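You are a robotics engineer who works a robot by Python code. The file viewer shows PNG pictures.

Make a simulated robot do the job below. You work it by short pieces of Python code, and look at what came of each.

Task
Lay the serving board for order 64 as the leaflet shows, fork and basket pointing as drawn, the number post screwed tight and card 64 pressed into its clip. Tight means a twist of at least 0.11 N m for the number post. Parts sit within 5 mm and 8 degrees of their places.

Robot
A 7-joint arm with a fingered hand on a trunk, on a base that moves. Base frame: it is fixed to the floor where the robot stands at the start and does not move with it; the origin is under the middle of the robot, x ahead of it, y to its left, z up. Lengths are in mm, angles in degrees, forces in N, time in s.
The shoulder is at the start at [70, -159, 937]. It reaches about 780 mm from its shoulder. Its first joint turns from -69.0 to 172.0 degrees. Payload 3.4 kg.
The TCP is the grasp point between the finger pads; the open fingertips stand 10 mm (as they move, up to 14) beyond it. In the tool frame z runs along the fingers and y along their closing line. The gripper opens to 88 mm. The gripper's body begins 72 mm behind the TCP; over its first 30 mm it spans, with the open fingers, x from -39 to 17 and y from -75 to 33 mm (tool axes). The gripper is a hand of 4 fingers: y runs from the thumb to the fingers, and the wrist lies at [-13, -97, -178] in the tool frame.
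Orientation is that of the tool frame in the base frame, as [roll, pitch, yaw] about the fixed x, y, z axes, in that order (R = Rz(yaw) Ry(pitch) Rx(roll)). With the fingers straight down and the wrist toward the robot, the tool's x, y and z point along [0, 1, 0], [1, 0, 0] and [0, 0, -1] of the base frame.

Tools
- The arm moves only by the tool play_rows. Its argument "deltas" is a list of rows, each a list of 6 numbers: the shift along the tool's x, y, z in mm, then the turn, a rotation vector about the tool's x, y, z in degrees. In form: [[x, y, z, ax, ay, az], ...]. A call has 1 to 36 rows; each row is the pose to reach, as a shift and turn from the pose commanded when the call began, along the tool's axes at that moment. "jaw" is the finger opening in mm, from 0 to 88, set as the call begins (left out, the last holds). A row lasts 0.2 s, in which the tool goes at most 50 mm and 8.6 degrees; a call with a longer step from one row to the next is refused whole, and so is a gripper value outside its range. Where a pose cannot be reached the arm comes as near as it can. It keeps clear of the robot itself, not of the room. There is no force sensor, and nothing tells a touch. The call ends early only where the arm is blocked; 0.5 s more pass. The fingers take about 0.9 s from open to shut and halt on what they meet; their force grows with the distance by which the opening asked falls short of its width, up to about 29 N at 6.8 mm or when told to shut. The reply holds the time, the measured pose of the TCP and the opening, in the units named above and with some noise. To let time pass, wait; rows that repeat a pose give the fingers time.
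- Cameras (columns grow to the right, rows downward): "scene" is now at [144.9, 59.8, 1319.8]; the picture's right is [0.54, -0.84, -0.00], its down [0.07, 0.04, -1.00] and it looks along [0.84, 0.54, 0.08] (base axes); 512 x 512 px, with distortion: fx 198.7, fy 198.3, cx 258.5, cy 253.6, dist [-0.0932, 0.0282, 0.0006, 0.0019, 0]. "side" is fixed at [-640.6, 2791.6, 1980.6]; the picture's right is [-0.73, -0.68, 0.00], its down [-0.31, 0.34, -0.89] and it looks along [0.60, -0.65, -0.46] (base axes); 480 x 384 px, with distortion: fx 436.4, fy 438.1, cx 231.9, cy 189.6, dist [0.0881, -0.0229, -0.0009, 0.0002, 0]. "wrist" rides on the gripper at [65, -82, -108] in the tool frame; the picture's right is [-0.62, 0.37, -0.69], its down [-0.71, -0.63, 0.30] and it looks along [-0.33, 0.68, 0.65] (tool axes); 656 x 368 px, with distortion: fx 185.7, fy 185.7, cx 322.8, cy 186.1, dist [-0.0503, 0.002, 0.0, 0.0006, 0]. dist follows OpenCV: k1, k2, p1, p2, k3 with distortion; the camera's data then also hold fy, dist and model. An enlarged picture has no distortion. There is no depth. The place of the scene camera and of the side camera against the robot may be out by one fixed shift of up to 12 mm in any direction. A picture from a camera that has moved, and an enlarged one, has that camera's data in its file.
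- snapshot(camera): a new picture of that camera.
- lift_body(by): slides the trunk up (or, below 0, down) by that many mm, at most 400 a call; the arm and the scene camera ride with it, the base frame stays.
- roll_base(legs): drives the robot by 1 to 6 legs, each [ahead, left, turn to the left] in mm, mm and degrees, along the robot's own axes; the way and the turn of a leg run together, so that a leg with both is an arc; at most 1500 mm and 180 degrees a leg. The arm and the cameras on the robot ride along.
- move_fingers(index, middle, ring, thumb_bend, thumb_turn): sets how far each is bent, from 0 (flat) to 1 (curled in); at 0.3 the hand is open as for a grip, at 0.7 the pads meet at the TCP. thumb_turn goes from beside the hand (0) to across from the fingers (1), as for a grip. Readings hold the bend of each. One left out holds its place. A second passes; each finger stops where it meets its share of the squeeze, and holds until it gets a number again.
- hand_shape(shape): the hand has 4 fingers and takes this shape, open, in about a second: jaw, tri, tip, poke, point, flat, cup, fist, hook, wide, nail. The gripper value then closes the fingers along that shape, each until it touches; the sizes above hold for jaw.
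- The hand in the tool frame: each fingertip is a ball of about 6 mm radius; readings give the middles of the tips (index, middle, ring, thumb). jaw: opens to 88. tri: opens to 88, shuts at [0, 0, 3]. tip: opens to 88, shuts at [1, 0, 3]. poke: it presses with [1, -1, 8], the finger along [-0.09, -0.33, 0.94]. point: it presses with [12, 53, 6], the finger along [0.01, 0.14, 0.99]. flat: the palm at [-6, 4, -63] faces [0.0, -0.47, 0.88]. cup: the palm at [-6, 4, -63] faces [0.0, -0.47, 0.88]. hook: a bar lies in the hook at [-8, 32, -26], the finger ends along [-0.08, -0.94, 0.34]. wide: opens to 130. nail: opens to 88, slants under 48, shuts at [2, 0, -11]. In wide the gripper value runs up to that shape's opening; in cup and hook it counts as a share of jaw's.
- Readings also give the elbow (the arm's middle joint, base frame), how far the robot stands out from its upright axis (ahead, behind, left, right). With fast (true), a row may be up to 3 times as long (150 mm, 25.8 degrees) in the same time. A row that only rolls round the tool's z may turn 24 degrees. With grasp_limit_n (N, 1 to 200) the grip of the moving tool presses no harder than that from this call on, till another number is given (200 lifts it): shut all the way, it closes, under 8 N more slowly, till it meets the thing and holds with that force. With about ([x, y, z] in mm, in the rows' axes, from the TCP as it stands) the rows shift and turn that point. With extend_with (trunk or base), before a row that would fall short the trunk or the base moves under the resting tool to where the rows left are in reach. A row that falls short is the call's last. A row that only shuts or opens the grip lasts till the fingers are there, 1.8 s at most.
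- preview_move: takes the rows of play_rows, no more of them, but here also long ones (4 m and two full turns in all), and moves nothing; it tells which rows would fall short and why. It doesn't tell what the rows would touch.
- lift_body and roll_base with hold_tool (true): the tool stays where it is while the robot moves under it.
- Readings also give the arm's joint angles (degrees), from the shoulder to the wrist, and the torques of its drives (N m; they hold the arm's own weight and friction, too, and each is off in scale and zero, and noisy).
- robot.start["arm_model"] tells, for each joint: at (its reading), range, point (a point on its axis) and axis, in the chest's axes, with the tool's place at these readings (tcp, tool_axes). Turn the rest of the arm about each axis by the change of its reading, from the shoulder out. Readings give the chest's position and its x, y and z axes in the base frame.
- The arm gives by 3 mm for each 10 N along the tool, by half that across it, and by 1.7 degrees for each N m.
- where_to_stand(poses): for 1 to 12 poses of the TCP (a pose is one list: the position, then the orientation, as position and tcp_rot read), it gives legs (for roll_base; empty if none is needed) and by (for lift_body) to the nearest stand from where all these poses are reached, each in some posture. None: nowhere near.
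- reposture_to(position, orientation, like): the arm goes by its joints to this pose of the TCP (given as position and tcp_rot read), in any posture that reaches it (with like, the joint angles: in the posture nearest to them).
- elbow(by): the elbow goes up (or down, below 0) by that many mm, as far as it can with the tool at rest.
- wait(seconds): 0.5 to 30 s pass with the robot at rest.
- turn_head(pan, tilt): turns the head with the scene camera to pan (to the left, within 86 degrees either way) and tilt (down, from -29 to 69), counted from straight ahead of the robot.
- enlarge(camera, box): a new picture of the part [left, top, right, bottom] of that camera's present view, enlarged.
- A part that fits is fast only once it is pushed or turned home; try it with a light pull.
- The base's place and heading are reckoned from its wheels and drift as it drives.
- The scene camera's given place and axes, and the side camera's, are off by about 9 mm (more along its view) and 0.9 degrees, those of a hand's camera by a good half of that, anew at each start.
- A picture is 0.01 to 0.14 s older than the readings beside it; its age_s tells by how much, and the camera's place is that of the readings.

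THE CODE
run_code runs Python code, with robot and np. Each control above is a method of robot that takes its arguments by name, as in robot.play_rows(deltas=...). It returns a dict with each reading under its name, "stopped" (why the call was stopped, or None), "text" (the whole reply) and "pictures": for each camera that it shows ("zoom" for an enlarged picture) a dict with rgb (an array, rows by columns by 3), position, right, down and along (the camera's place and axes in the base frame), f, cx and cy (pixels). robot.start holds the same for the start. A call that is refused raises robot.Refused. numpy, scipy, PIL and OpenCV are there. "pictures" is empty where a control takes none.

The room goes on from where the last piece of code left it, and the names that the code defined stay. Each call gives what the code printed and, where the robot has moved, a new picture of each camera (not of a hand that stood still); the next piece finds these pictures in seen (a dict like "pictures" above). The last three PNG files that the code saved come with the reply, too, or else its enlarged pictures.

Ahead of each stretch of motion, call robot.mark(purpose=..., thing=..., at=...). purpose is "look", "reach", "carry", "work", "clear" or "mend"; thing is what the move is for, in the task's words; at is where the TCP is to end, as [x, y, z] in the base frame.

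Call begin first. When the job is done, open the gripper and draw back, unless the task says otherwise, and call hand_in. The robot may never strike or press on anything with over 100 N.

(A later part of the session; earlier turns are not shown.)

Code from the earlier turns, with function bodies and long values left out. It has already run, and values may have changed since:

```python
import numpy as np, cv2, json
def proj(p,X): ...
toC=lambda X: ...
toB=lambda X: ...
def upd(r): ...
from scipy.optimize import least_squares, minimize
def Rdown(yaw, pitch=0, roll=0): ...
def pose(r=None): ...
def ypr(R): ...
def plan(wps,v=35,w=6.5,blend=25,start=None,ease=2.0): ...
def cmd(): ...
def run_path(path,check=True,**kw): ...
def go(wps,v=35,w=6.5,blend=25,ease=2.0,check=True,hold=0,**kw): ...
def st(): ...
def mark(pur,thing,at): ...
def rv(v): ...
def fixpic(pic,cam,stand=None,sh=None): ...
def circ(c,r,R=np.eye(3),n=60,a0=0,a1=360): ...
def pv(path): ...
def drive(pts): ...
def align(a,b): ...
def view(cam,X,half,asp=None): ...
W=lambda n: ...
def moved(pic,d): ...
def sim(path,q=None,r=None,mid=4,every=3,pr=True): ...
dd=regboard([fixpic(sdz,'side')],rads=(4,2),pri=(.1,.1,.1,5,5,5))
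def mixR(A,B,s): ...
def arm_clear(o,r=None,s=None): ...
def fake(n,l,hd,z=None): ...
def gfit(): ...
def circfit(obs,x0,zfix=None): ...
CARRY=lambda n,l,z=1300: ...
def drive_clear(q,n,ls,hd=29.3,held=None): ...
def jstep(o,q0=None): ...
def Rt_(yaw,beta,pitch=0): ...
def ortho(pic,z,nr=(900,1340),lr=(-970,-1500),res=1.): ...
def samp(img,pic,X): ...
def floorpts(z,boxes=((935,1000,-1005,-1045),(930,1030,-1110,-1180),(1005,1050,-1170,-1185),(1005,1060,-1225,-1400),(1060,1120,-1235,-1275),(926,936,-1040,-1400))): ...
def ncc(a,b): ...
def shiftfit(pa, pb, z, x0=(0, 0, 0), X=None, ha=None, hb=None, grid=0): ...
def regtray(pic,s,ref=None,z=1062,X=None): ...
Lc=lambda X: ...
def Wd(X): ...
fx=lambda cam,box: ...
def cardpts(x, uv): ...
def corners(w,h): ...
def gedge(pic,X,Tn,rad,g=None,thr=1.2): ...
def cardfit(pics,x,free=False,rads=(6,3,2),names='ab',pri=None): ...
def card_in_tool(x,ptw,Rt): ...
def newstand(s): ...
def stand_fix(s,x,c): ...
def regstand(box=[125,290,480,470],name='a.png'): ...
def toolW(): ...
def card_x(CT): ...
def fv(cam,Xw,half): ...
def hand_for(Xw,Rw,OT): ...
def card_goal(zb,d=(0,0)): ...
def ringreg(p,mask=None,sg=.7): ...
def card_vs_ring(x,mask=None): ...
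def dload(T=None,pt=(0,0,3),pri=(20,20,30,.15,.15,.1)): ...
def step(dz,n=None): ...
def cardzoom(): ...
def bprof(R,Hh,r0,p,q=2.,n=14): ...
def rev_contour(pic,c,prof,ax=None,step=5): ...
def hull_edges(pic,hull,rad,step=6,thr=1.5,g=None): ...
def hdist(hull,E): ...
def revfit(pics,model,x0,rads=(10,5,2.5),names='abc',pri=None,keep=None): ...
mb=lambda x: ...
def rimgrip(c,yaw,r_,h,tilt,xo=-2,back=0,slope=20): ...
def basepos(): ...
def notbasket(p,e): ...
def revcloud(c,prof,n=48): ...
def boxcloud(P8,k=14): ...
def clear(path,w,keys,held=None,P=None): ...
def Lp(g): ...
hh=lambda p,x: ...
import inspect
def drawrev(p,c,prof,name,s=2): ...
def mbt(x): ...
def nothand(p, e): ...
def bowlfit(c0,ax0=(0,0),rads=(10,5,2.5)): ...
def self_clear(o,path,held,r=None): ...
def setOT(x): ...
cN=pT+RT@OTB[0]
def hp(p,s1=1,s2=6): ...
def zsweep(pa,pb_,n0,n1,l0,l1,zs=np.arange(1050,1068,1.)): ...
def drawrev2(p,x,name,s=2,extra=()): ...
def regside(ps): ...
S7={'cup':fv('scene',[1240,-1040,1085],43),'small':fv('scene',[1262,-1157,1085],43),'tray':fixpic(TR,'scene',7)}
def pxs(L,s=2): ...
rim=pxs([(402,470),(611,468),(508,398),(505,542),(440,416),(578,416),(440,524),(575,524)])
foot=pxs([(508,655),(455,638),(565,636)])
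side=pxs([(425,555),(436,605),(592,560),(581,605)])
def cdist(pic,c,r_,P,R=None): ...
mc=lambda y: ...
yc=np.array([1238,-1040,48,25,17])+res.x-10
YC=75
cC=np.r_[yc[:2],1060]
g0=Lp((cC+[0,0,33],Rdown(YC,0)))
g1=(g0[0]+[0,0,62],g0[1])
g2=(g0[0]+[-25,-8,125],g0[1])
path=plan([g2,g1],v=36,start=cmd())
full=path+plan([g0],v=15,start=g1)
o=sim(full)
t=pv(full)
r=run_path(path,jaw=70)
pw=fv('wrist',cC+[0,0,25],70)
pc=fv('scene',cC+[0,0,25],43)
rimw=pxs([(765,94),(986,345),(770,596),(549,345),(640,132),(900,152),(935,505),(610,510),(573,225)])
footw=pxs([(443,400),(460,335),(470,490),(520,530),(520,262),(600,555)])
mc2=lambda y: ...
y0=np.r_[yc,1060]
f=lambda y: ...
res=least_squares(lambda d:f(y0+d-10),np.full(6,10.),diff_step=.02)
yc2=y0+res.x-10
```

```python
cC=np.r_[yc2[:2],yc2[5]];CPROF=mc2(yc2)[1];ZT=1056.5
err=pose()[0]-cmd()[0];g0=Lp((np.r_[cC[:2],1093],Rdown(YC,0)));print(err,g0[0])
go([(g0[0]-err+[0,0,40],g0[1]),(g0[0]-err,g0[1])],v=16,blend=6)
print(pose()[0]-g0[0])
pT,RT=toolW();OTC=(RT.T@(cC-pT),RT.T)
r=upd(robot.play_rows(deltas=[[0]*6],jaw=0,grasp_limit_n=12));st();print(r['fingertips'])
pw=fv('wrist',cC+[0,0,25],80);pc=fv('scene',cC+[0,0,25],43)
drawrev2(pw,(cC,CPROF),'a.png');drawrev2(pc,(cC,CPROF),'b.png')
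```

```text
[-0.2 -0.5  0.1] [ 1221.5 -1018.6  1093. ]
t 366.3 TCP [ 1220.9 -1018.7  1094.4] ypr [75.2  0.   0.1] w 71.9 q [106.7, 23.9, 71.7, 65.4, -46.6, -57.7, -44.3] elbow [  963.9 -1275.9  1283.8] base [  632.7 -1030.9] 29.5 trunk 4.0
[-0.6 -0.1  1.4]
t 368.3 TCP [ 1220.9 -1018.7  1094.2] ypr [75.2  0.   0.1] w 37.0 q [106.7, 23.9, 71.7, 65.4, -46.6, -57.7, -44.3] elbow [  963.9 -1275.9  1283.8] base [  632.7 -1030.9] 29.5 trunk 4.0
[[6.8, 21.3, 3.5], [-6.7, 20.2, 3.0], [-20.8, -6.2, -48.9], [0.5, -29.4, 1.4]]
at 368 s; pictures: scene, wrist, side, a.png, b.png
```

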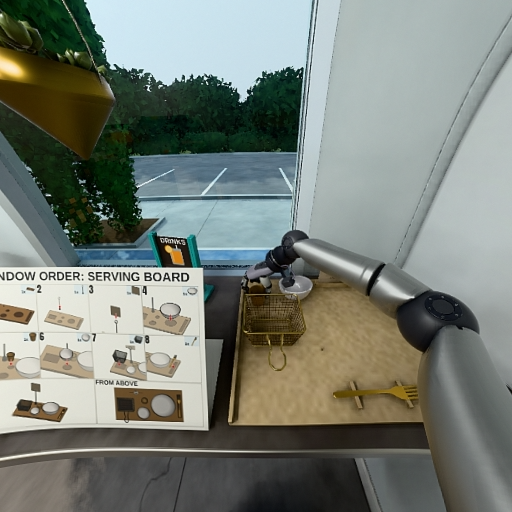

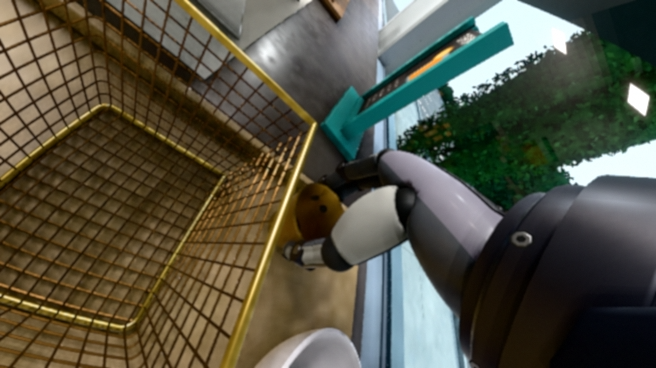

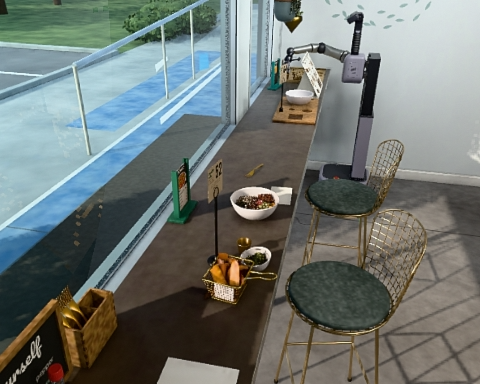

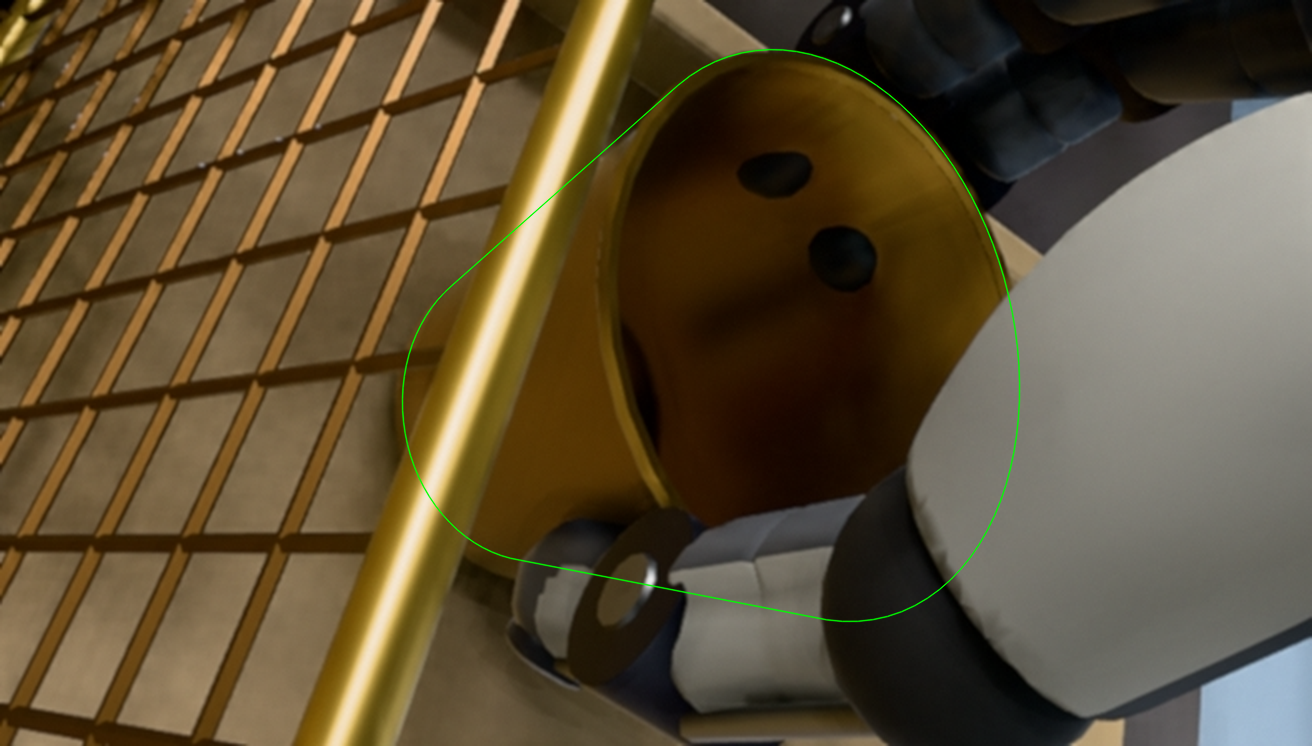

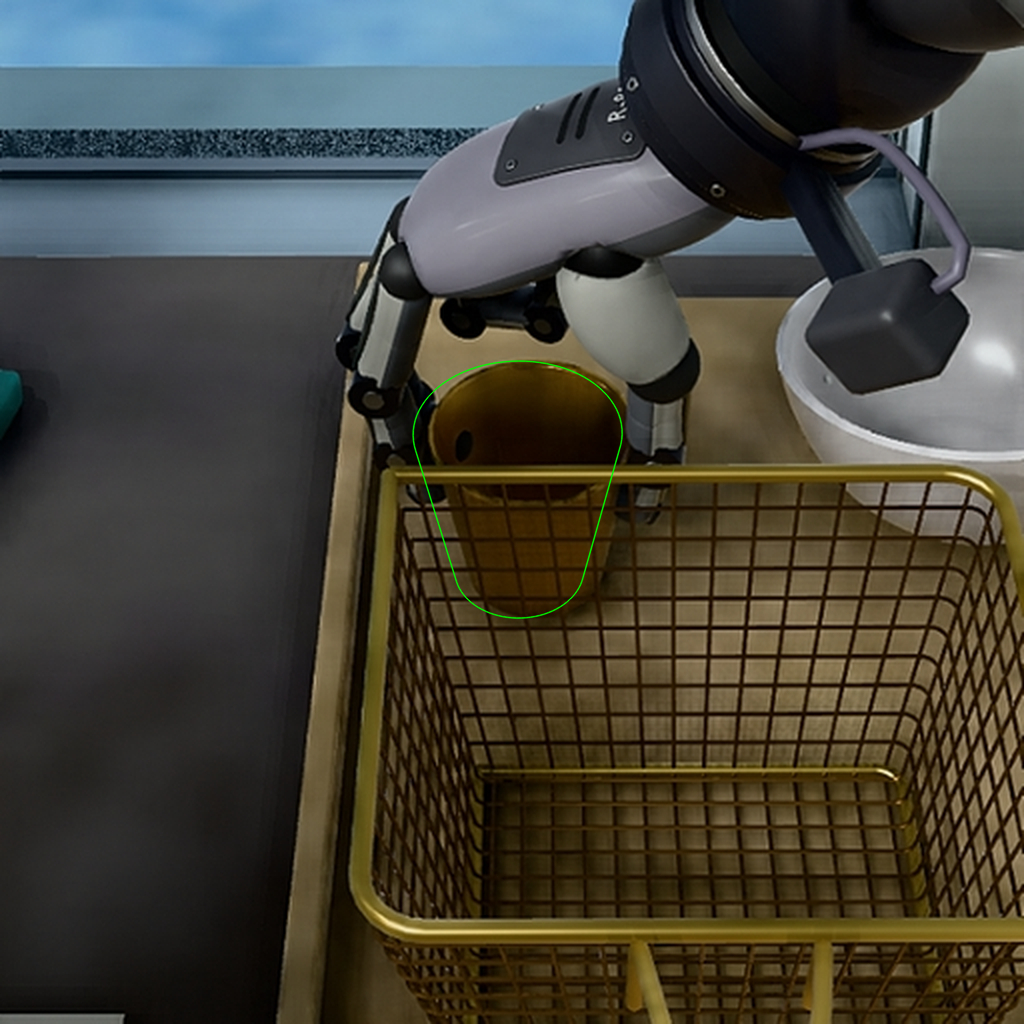

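```python
heldC=OTC[0]+[0,-3,0]+revcloud([0,0,0],CPROF,16)@OTC[1].T
pa,Ra=cmd();b=basepos();YP=22
trav=(np.array([b[0]+345,b[1]-125,1335]),Rdown(YP,0))
path=plan([(pa+[3,0,105],Ra),(pa+[-70,-25,175],mixR(Ra,trav[1],.25)),trav],v=32,w=7,start=cmd(),blend=22);o=sim(path)
print(len(path),pv(path),jstep(o),min(arm_clear(o)));clear(path,46,['bask','small'],held=heldC)
bw=Wd(np.r_[b[:2],0]);res=[]
for t in np.linspace(0,1,12):
    c=Lc(np.r_[bw[:2]+(np.array([570,-130])-bw[:2])*t,0]);res.append(drive_clear(o[-1][0],c[0],[c[1]],29.7,held=heldC)[0].tolist())
print(res)
t=Lc([570,-130,0]);rr=fake(t[0],t[1],29.5);s0=(trav[0]+np.r_[t[:2]-b[:2],0],trav[1])
gp=Lp((W('c_cup')+[0,0,30],Rdown(YP,0)))
pp=plan([(gp[0]+[-60,8,60],gp[1]),(gp[0]+[0,0,22],gp[1]),gp],start=s0);oo=sim(pp,q=o[-1][0],r=rr);print(arm_clear(oo,rr));clear(pp,64,['big','card'],held=heldC)
assert pv(path).startswith('every row') and np.min(res)>50
mark('carry','gold cup',trav[0])
r=run_path(path,jaw=0,grasp_limit_n=6);st();print(r['fingertips'])
pT,RT=toolW();cN=pT+RT@OTC[0]
pw=fv('wrist',cN+[0,0,25],80);pc=fv('scene',cN+[0,0,25],50)
drawrev2(pw,(cN,CPROF),'a.png');drawrev2(pc,(cN,CPROF),'b.png')
```

```text
0 [107.  24.  72.  65. -46. -58. -44.] 0.0 el [  964. -1276.  1284.] wr [ 1209. -1115.  1279.]
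3 [114.  20.  75.  56. -43. -69. -44.] 0.0 el [  959. -1258.  1316.] wr [ 1211. -1115.  1362.]
6 [127.  30.  72.  75. -45. -66. -24.] 0.0 el [  915. -1306.  1361.] wr [ 1140. -1130.  1428.]
9 [143.  43.  68.  96. -52. -66.   0.] 0.0 el [  849. -1361.  1384.] wr [ 1046. -1159.  1466.]
12 [156.  55.  70. 110. -58. -76.  24.] 0.0 el [  792. -1403.  1375.] wr [  952. -1188.  1494.]
15 [158.  62.  79. 116. -61. -89.  37.] 0.0 el [  773. -1422.  1357.] wr [  893. -1204.  1513.]
16 every row is in reach 8.6 190
bask [27, 26, 35, 35, 38, 49, 70, 88, 104, 113, 118, 125, 133, 143, 151, 154]
small [35, 39, 52, 62, 78, 96, 117, 136, 151, 167, 186, 207, 229, 253, 271, 277]
[[300, 198], [250, 120], [218, 57], [209, 44], [215, 51], [221, 57], [228, 64], [234, 70], [240, 79], [250, 127], [259, 200], [266, 278]]
0 [155.  62.  81. 117. -62. -89.  38.] 0.0 el [ 703. -506. 1353.] wr [ 820. -284. 1506.]
3 [143.  59.  79. 124. -74. -77.  46.] 0.0 el [ 738. -497. 1343.] wr [ 864. -246. 1429.]
6 [131.  51.  72. 124. -90. -65.  54.] 0.0 el [ 786. -471. 1337.] wr [ 912. -206. 1346.]
9 [121.  47.  67. 114. -98. -56.  51.] 0.0 el [ 819. -456. 1314.] wr [ 976. -210. 1285.]
10 [ 121.   47.   67.  115. -100.  -55.   52.] 0.0 el [ 820. -456. 1311.] wr [ 977. -210. 1277.]
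[261, 250, 238, 226, 213, 198, 184, 170, 157, 149, 146]
big [152, 131, 103, 76, 51, 35, 38, 32, 23, 22, 21]
card [167, 152, 132, 112, 92, 79, 74, 64, 46, 41, 41]
Traceback (most recent call last):
  File "code174", line 13, in <module>
    assert pv(path).startswith('every row') and np.min(res)>50
           ^^^^^^^^^^^^^^^^^^^^^^^^^^^^^^^^^^^^^^^^^^^^^^^^^^^
AssertionError
at 368 s; pictures: scene, wrist, side
```

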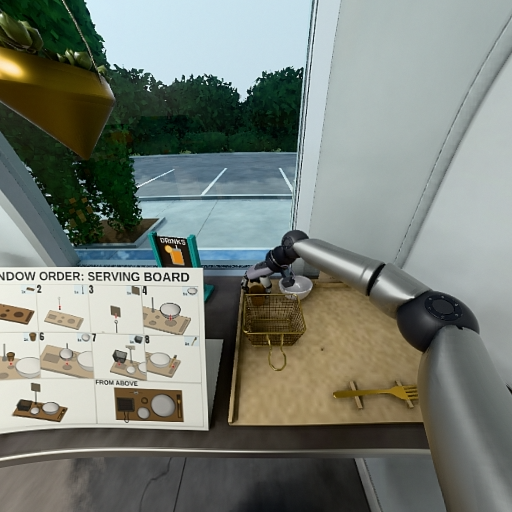

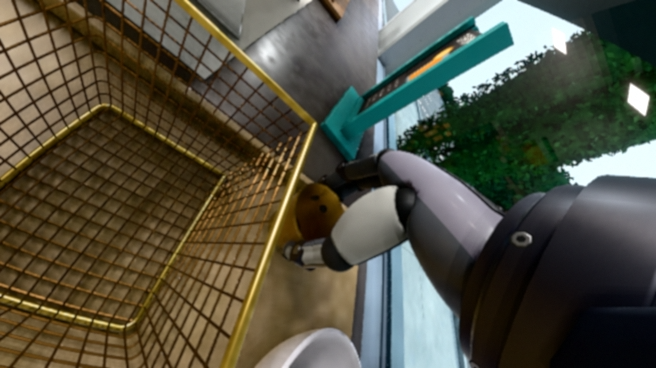

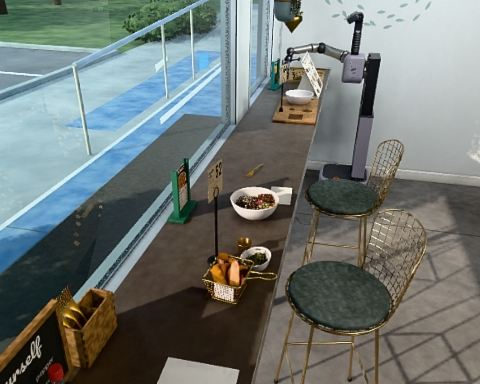

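```python
trav=(np.array([b[0]+325,b[1]-125,1350]),Rdown(YP,0))
path=plan([(pa+[3,0,105],Ra),(pa+[-70,-25,180],mixR(Ra,trav[1],.25)),trav],v=32,w=7,start=cmd(),blend=22);o=sim(path,pr=False);res=[]
for t in np.linspace(0,1,12):
    c=Lc(np.r_[bw[:2]+(np.array([570,-130])-bw[:2])*t,0]);res.append(drive_clear(o[-1][0],c[0],[c[1]],29.7,held=heldC)[0].tolist())
print(np.min(res,0));assert pv(path).startswith('every row') and np.min(res)>50
mark('carry','gold cup',trav[0])
r=run_path(path,jaw=0,grasp_limit_n=6);st();print(r['fingertips'])
pT,RT=toolW();cN=pT+RT@OTC[0]
pw=fv('wrist',cN+[0,0,25],80);pc=fv('scene',cN+[0,0,25],50)
drawrev2(pw,(cN,CPROF),'a.png');drawrev2(pc,(cN,CPROF),'b.png')
```

```text
[209  69]
t 372.9 TCP [  957.9 -1158.   1351.7] ypr [22.   0.2  0.2] w 36.0 q [155.2, 61.1, 86.4, 114.0, -59.5, -94.0, 39.0] elbow [  774.8 -1420.7  1357.3] base [  632.7 -1030.9] 29.5 trunk 4.0
[[7.1, 21.3, 4.0], [-6.7, 20.3, 3.8], [-20.8, -2.7, -55.6], [-0.6, -30.9, 2.9]]
at 373 s; pictures: scene, wrist, side, a.png, b.png
```

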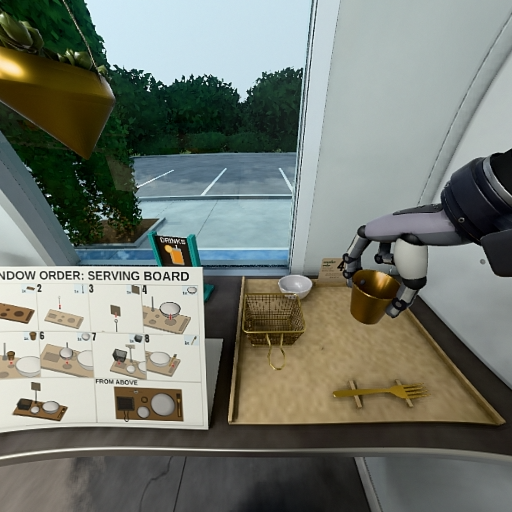

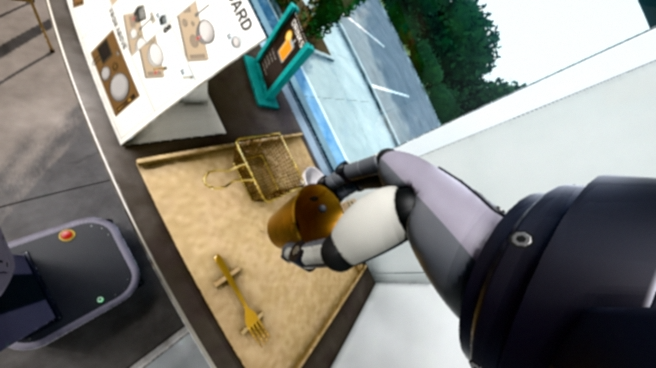

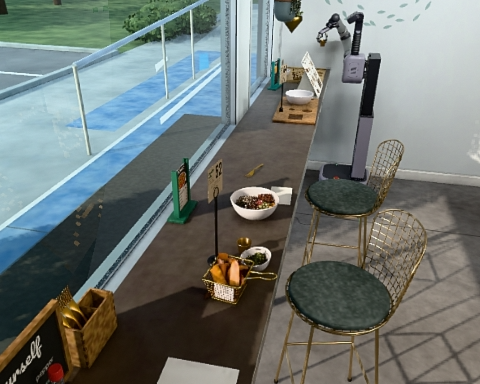

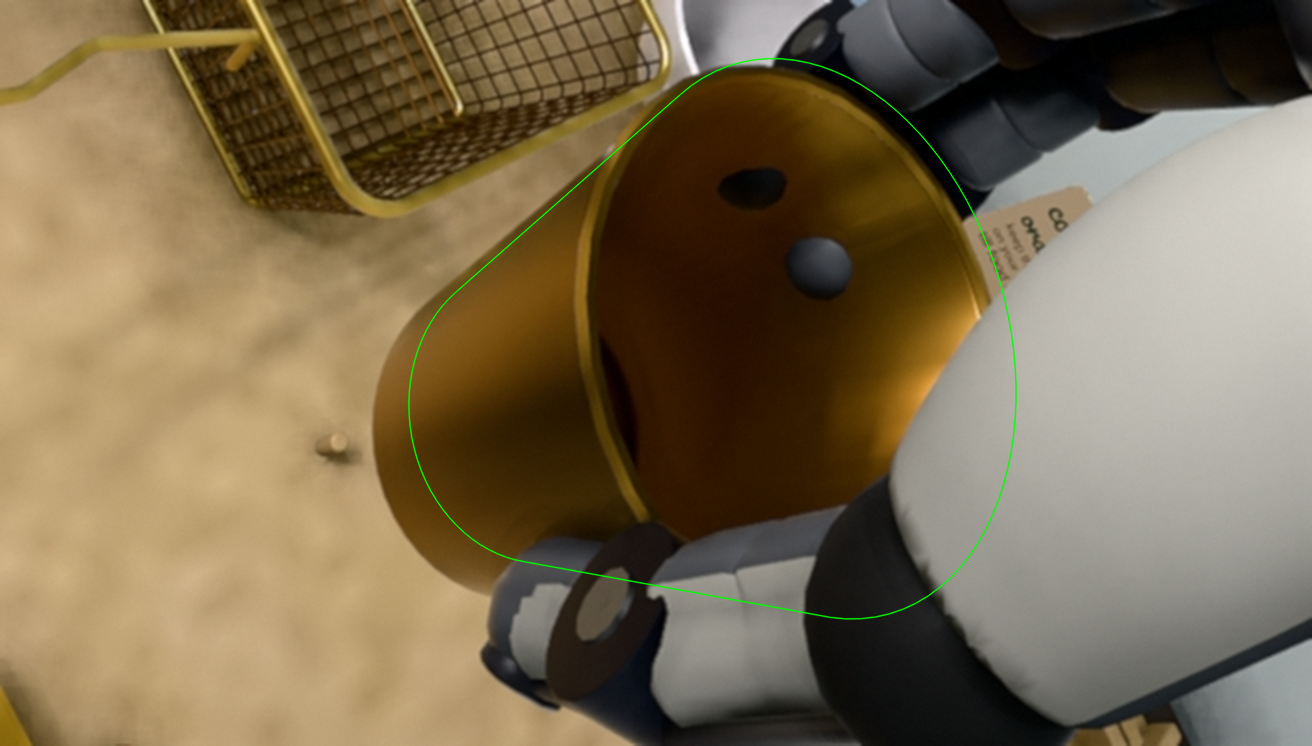

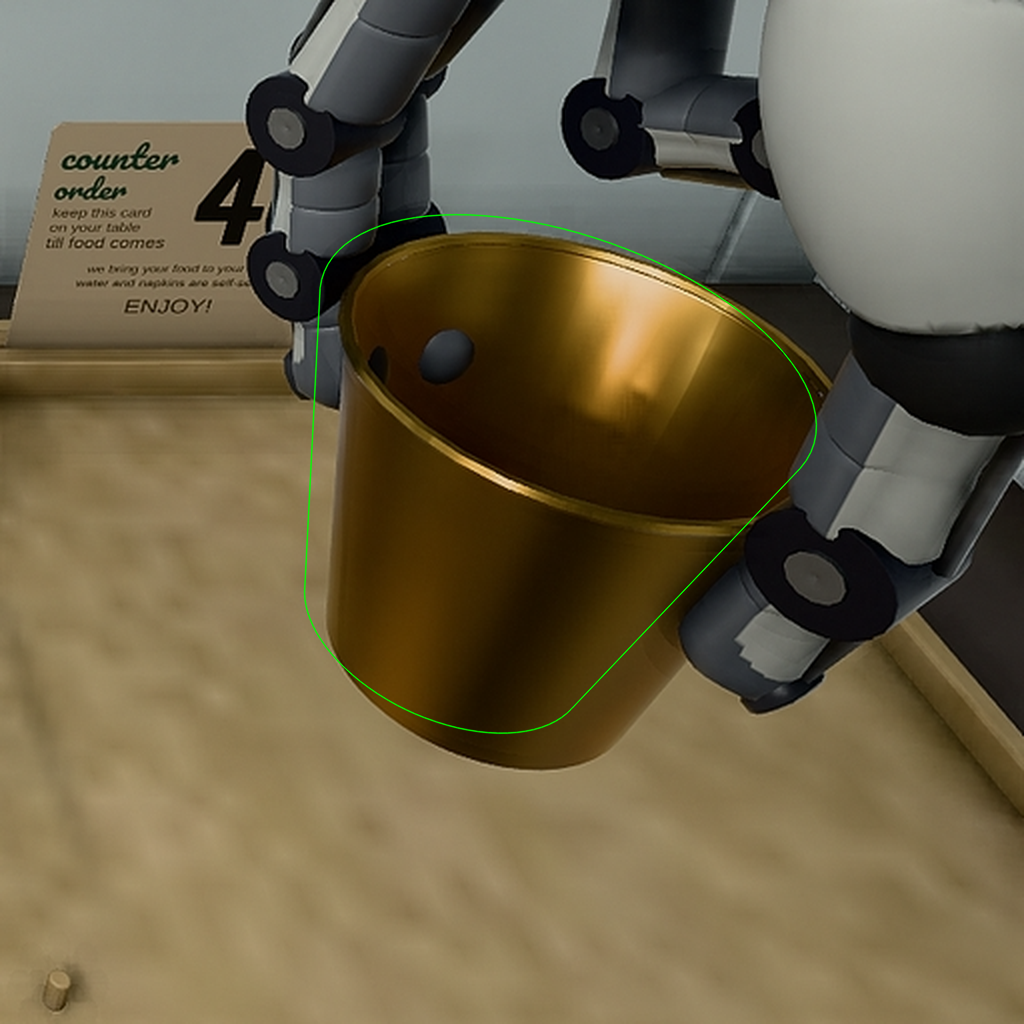

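```python
def axof(a,b): v=np.array([np.tan(np.radians(a)),np.tan(np.radians(b)),1.]);return v/np.linalg.norm(v)
def cprof(H_,R_,r0): return [(0,r0-1),(1,r0),(H_-1.5,R_-1.1),(H_-1,R_),(H_,R_-.4)]
rimS=pxs([(340,310),(470,233),(600,249),(720,297),(820,380),(375,402),(450,460),(560,510),(700,534),(375,258)]);sideS=pxs([(343,370),(337,470),(327,610),(345,672),(420,738),(540,770),(600,754),(650,705),(680,667)])
rimW=pxs([(760,66),(700,74),(620,140),(585,225),(574,305),(588,400),(630,505),(850,97),(930,185),(985,292)]);sideW=pxs([(590,172),(500,240),(420,310),(380,380),(373,425),(395,505),(450,570),(485,590)])
def cupres(y,shape,obs):
    ax=axof(*y[3:5]);Rr=align(np.array([0,0,1.]),ax);pr=cprof(*shape);out=[]
    for p_,rm,sd in obs:
        s_=np.linalg.norm(toC(p_['position'])-y[:3])/p_['f']
        if rm is not None: out.append(cdist(p_,y[:3]+ax*(shape[0]-.7),shape[1],rm,Rr)*s_)
        if sd is not None: out.append(hdist(rev_contour(p_,y[:3],pr,ax),sd)*s_)
    return np.concatenate(out)
y0=np.r_[cN,0,0,50.3,26.3,18.]
res=least_squares(lambda d:np.r_[cupres((y0+d-10)[:5],(y0+d-10)[5:],[(pc,rimS,sideS),(pw,rimW,sideW)])],np.full(8,10.),diff_step=.02);y=y0+res.x-10;print(y,(y-y0).round(1),res.fun.round(1))
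CSH=y[5:].copy();CPROF=cprof(*CSH)
drawrev2(pw,(y[:3],CPROF,axof(*y[3:5])),'a.png');drawrev2(pc,(y[:3],CPROF,axof(*y[3:5])),'b.png')
def setOT2(c,ax):
    pT,RT=toolW();return (RT.T@(c-pT),RT.T@align(np.array([0,0,1.]),ax)@rv([0,0,ypr(RT)[0]]))
OTC=setOT2(y[:3],axof(*y[3:5]));print(OTC[0])
S7['small2']=fv('scene',[1262,-1157,1085],43)
t=Lc([570,-130,0]);mark('carry','gold cup',pose()[0]+np.r_[t[:2]-basepos()[:2],0])
r=drive([(t[0],t[1],29.5)]);print(r['stopped'],r['fingertips']);newstand(8);regstand([160,240,420,410],'c.png')
```

```text
[  963.9 -1176.4  1315.7    -0.      1.7    51.     25.9    17.4] [-5.6 -1.   1.9 -0.   1.7  0.7 -0.4 -0.6] [ 0.1 -0.2 -0.4 -0.4 -0.4  0.7  0.4  0.4  0.5  0.1 -0.9 -0.7 -0.1  0.
  0.3  0.5  0.8  1.2  0.7  0.8  0.6 -0.2 -0.5 -0.4 -0.5 -0.4  0.9  0.1
  0.4 -1.   0.3  0.7  0.1 -0.1 -1.1 -1.4 -1. ]
[ 0.6 -5.3 36. ]
t 378.1 TCP [ 884.8 -224.5 1350.7] ypr [21.8  0.1  0.2] w 36.0 q [155.1, 61.1, 86.4, 114.2, -59.5, -93.8, 39.1] elbow [ 702.  -490.9 1355.6] base [ 565.4 -101.3] 29.1 trunk 5.0
[376.0, 252.0, 266.0, 456.0]
None [[7.3, 20.8, 4.6], [-7.9, 20.0, 2.8], [-20.8, -2.7, -55.6], [-1.0, -32.9, 1.5]]
board moved [-0.81, 19.39, -0.01, 0.43] med 0.02 223
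board moved [-0.03, -0.01, -0.0, 0.47] med 0.04 223
SC [30.51, -23.58, -0.15] STUD [1124.5  -74.9 1080. ]
at 378 s; pictures: scene, wrist, side, a.png, b.png, c.png
```

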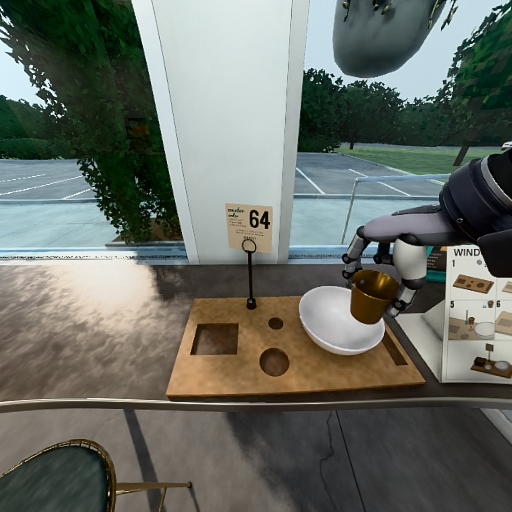

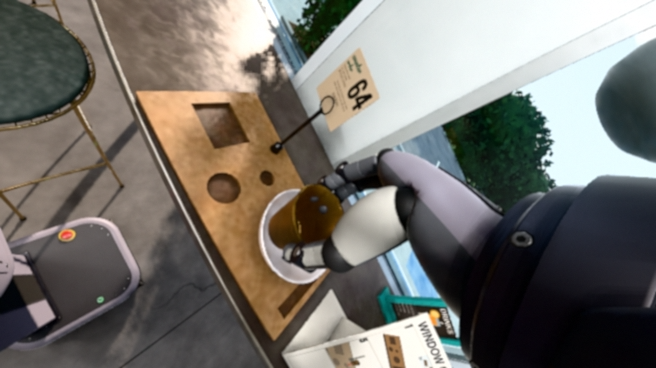

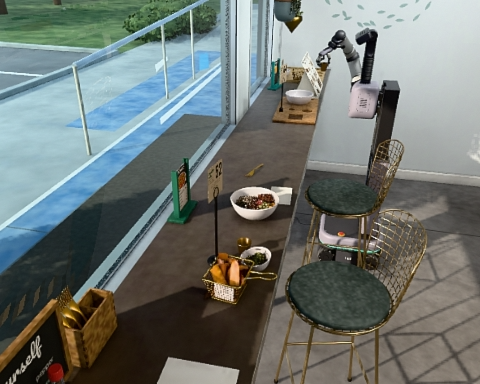

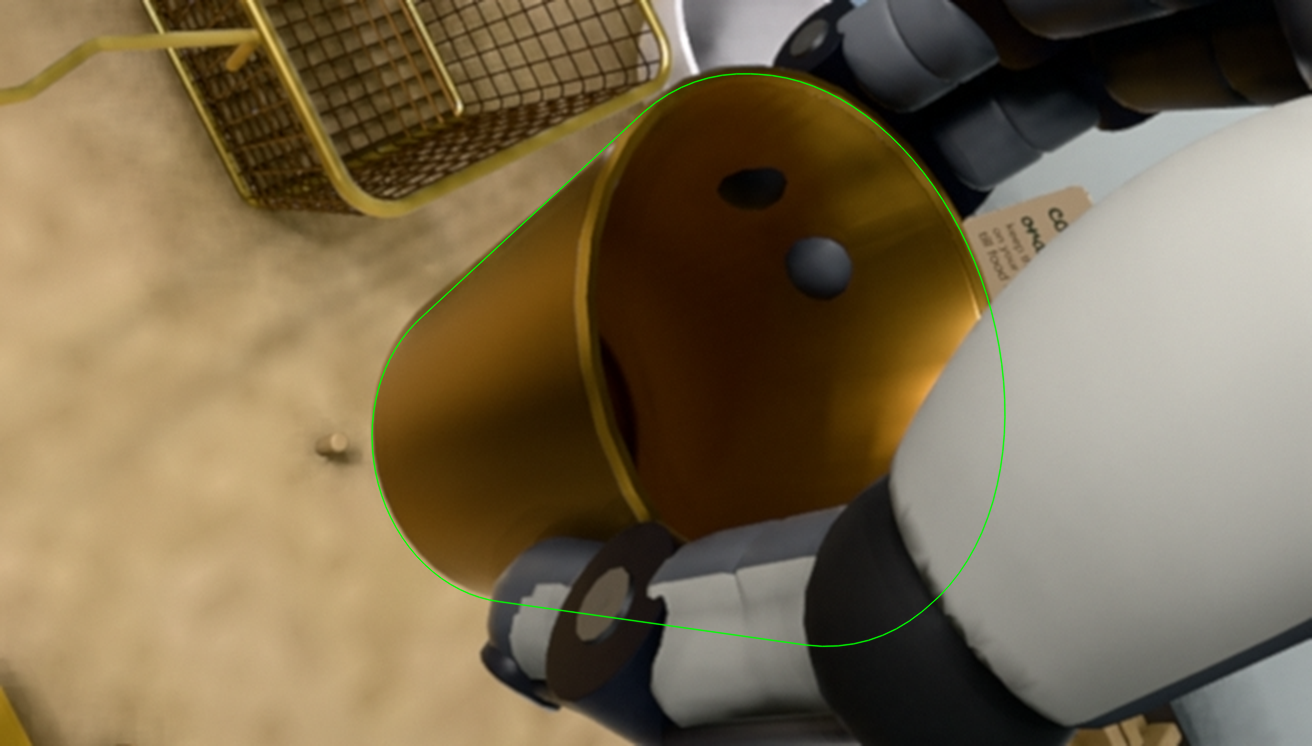

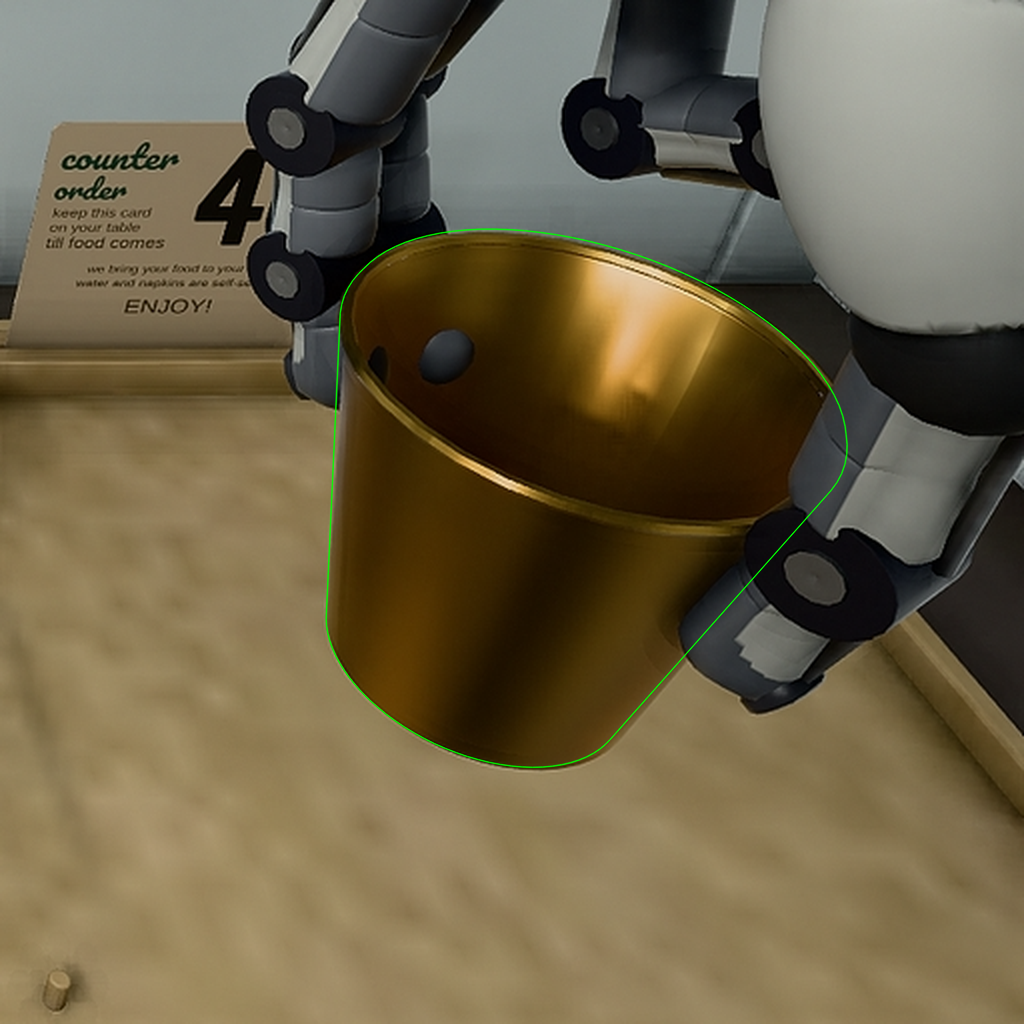

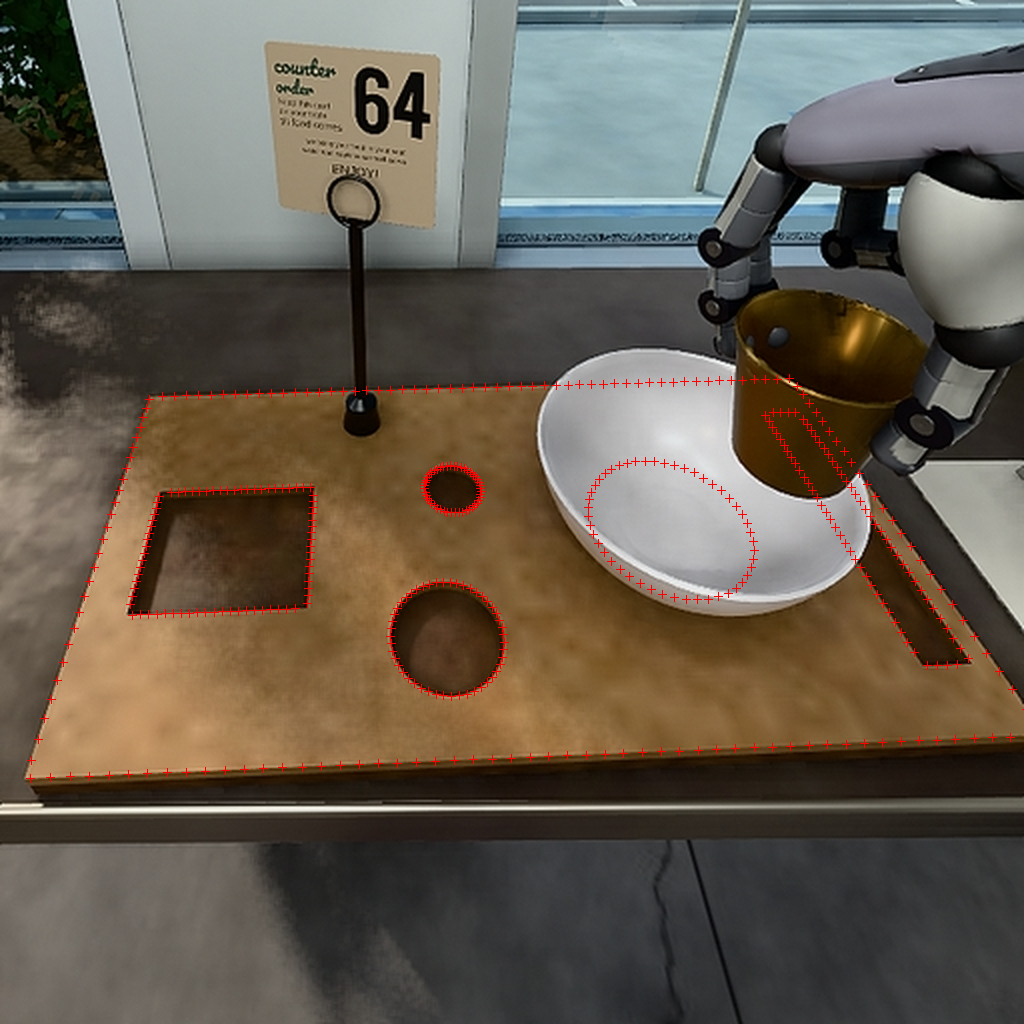

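```python
heldC=OTC[0]+revcloud([0,0,0],CPROF,16)@OTC[1].T
cU=np.r_[W('c_cup')[:2],1061.];Rw=rv([0,0,YP])
g1=hand_for(cU+[-75,8,95],Rw,OTC);g2=hand_for(cU+[-10,1,38],Rw,OTC);g3=hand_for(cU+[0,0,18],Rw,OTC)
path=plan([g1,g2,g3],v=30,start=cmd(),blend=18,ease=2.5);o=sim(path);print(pv(path),jstep(o),ypr(g3[1]));clear(path,46,['big','card'],held=heldC)
assert pv(path).startswith('every row')
mark('carry','gold cup',g3[0]-[0,0,18])
r=run_path(path);st();print(r['fingertips'])
pT,RT=toolW();cN=pT+RT@OTC[0];aN=(RT@OTC[1])[:,2]
pw=fv('wrist',cN+[0,0,15],90);pc=fv('scene',cN+[0,0,15],43);ps=moved(fixpic(view('side',Lc(cN+[0,0,30]),28),'side'),dd)
ex=[circ(W('c_cup'),20.4,n=50),circ(W('c_small'),34,n=50)]
drawrev2(pw,(cN,CPROF,aN),'a.png',extra=ex);drawrev2(pc,(cN,CPROF,aN),'b.png',extra=ex);drawrev2(ps,(cN,CPROF,aN),'c.png',extra=ex);print(cN-cU)
```

```text
0 [153.  61.  88. 115. -60. -94.  40.] 0.0 el [ 705. -489. 1354.] wr [ 803. -270. 1524.]
3 [144.  60.  87. 121. -68. -84.  45.] 0.0 el [ 731. -485. 1346.] wr [ 839. -242. 1470.]
6 [135.  55.  82. 124. -79. -74.  50.] 0.0 el [ 765. -469. 1341.] wr [ 881. -208. 1407.]
9 [127.  49.  76. 120. -90. -65.  53.] 0.0 el [ 800. -452. 1328.] wr [ 932. -190. 1347.]
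12 [119.  47.  72. 113. -97. -58.  50.] 0.0 el [ 822. -442. 1307.] wr [ 980. -195. 1297.]
13 [119.  47.  72. 113. -97. -57.  50.] 0.0 el [ 823. -442. 1306.] wr [ 982. -195. 1292.]
every row is in reach 3.9 [22.1 -0.4  1.8]
big [176, 162, 142, 120, 100, 81, 64, 51, 44, 38, 35, 25, 26, 25]
card [193, 183, 166, 148, 131, 114, 96, 82, 68, 57, 52, 49, 47, 46]
t 381.5 TCP [1066.  -142.9 1113.8] ypr [22.3 -0.3  1.7] w 36.4 q [124.1, 45.0, 64.9, 112.8, -94.9, -53.3, 49.9] elbow [ 816.9 -436.8 1322.4] base [ 565.4 -101.3] 29.1 trunk 5.0
[[8.8, 19.7, 2.6], [-7.9, 20.0, 2.8], [-20.8, -2.7, -55.6], [-0.6, -31.9, 3.2]]
[-0.3 -1.3 16.8]
at 382 s; pictures: scene, wrist, side, a.png, b.png, c.png
```

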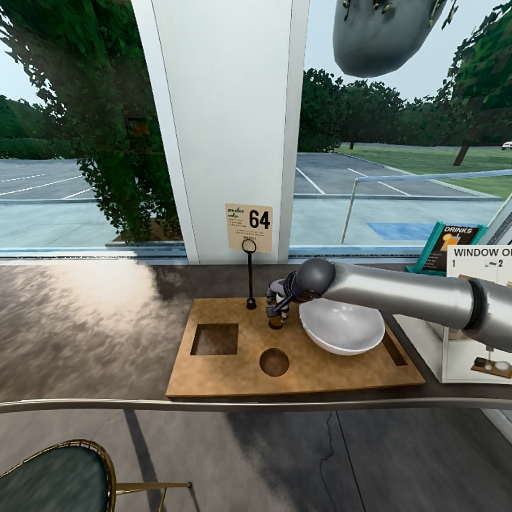

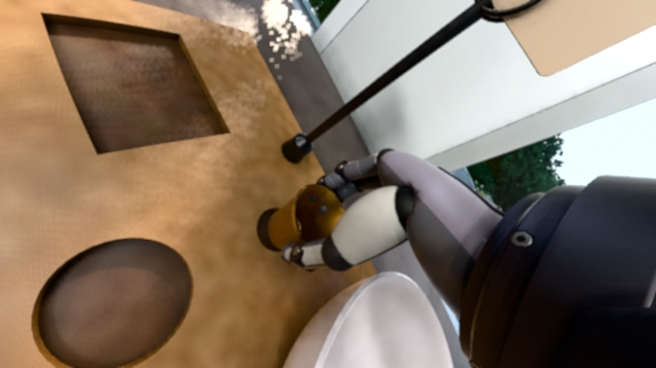

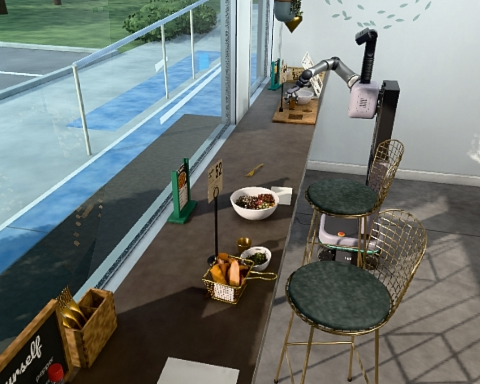

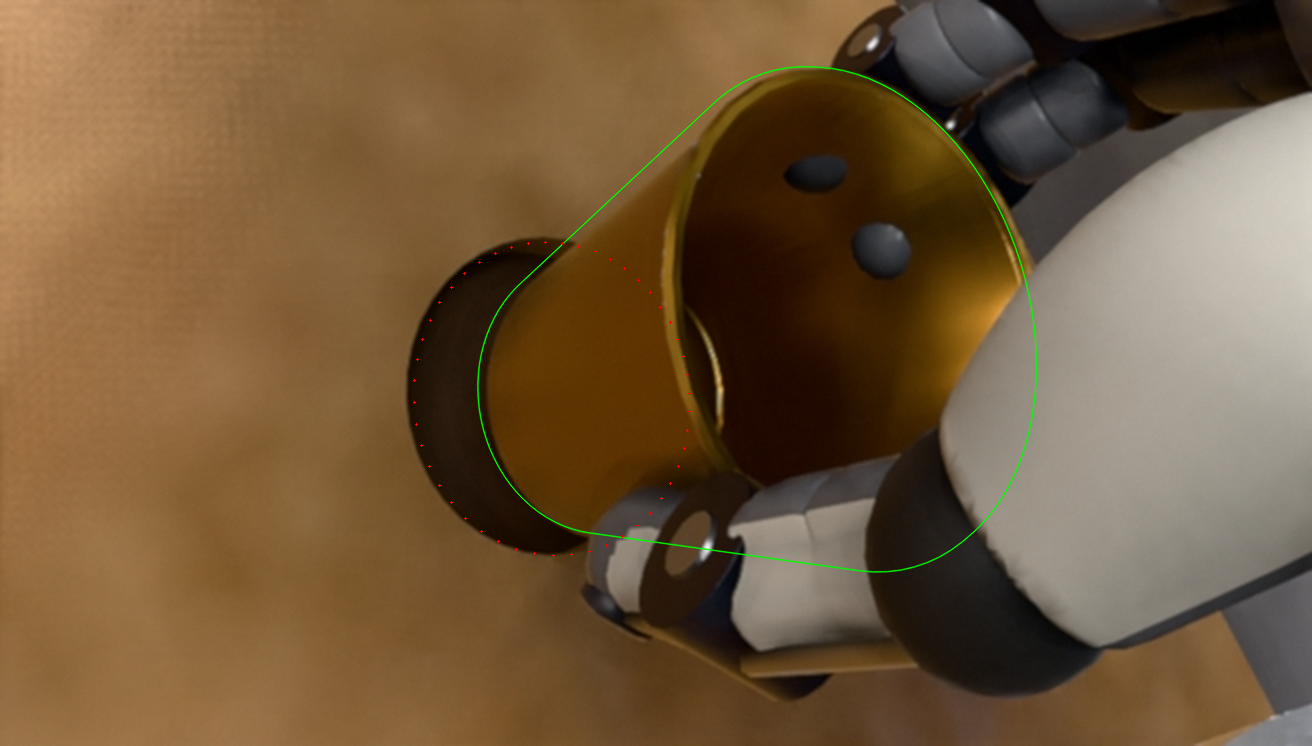

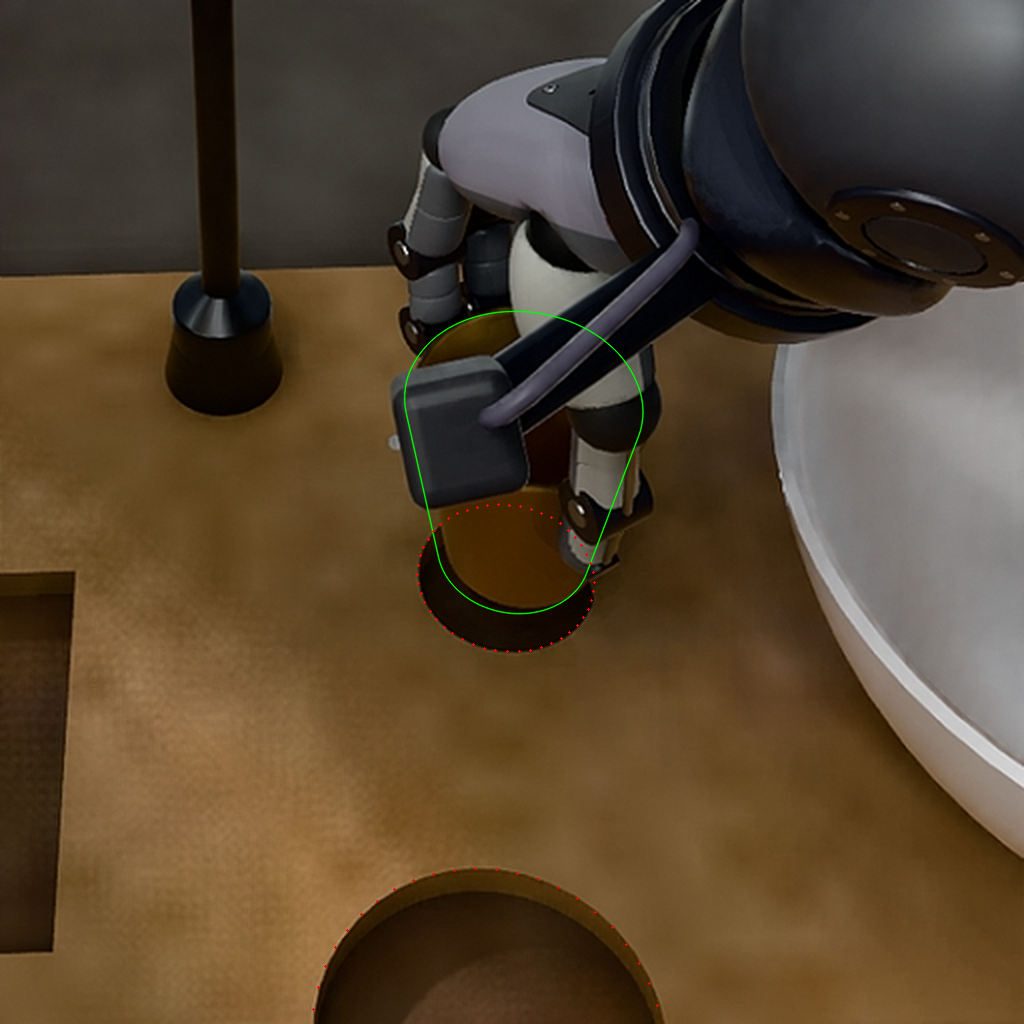

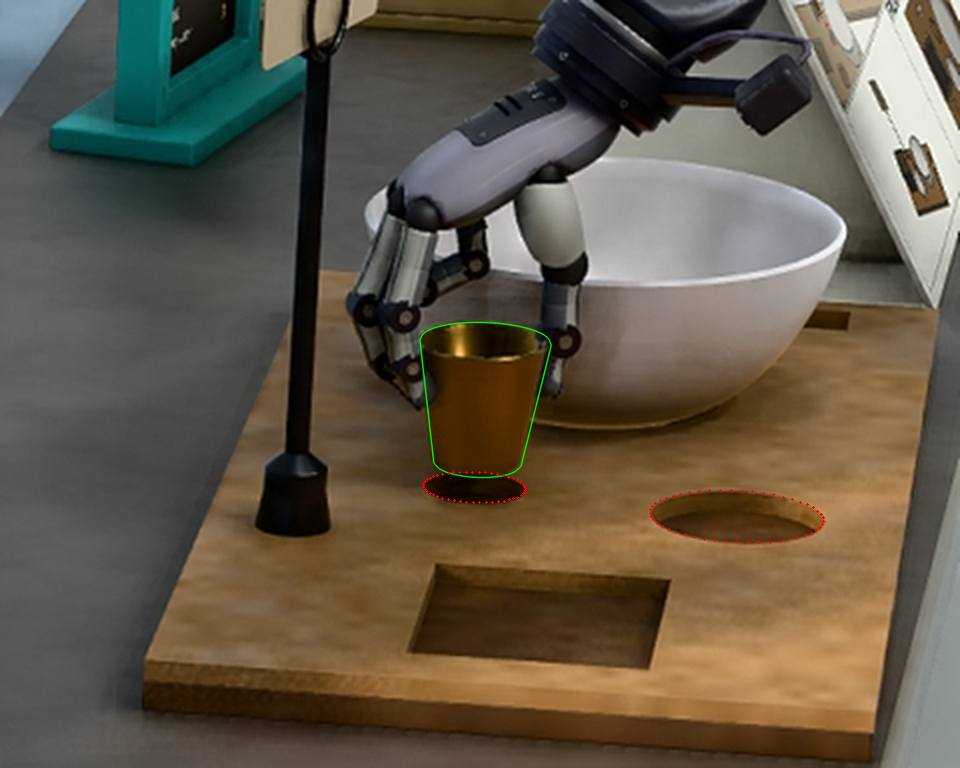

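```python
pa,Ra=cmd();e0=pose()[0]-pa
r=go([(pa+[-.9,1.7,-6],Ra),(pa+[-.9,1.7,-17.8],Ra)],v=5,blend=3,ease=1.5);print(r['fingertips'],'err',e0,pose()[0]-cmd()[0])
cN=cU.copy();aN=np.array([0,0,1.])
pw=fv('wrist',cN+[0,0,15],90);pc=fv('scene',cN+[0,0,15],43);ps=moved(fixpic(view('side',Lc(cN+[0,0,30]),28),'side'),dd)
drawrev2(pw,(cN,CPROF,aN),'a.png',extra=ex);drawrev2(pc,(cN,CPROF,aN),'b.png',extra=ex);drawrev2(ps,(cN,CPROF,aN),'c.png',extra=ex)
```

```text
t 383.1 TCP [1066.3 -141.6 1096.2] ypr [22.3 -0.3  1.7] w 36.1 q [122.9, 44.5, 63.4, 113.8, -97.9, -51.5, 52.4] elbow [ 821.7 -434.3 1319.8] base [ 565.4 -101.3] 29.1 trunk 5.0
[[8.8, 19.7, 2.6], [-6.7, 19.4, 3.7], [-20.8, -2.7, -55.6], [0.7, -31.0, 3.3]] err [-0.3 -1.3 -1.2] [ 1.  -1.7 -1. ]
at 383 s; pictures: scene, wrist, side, a.png, b.png, c.png
```

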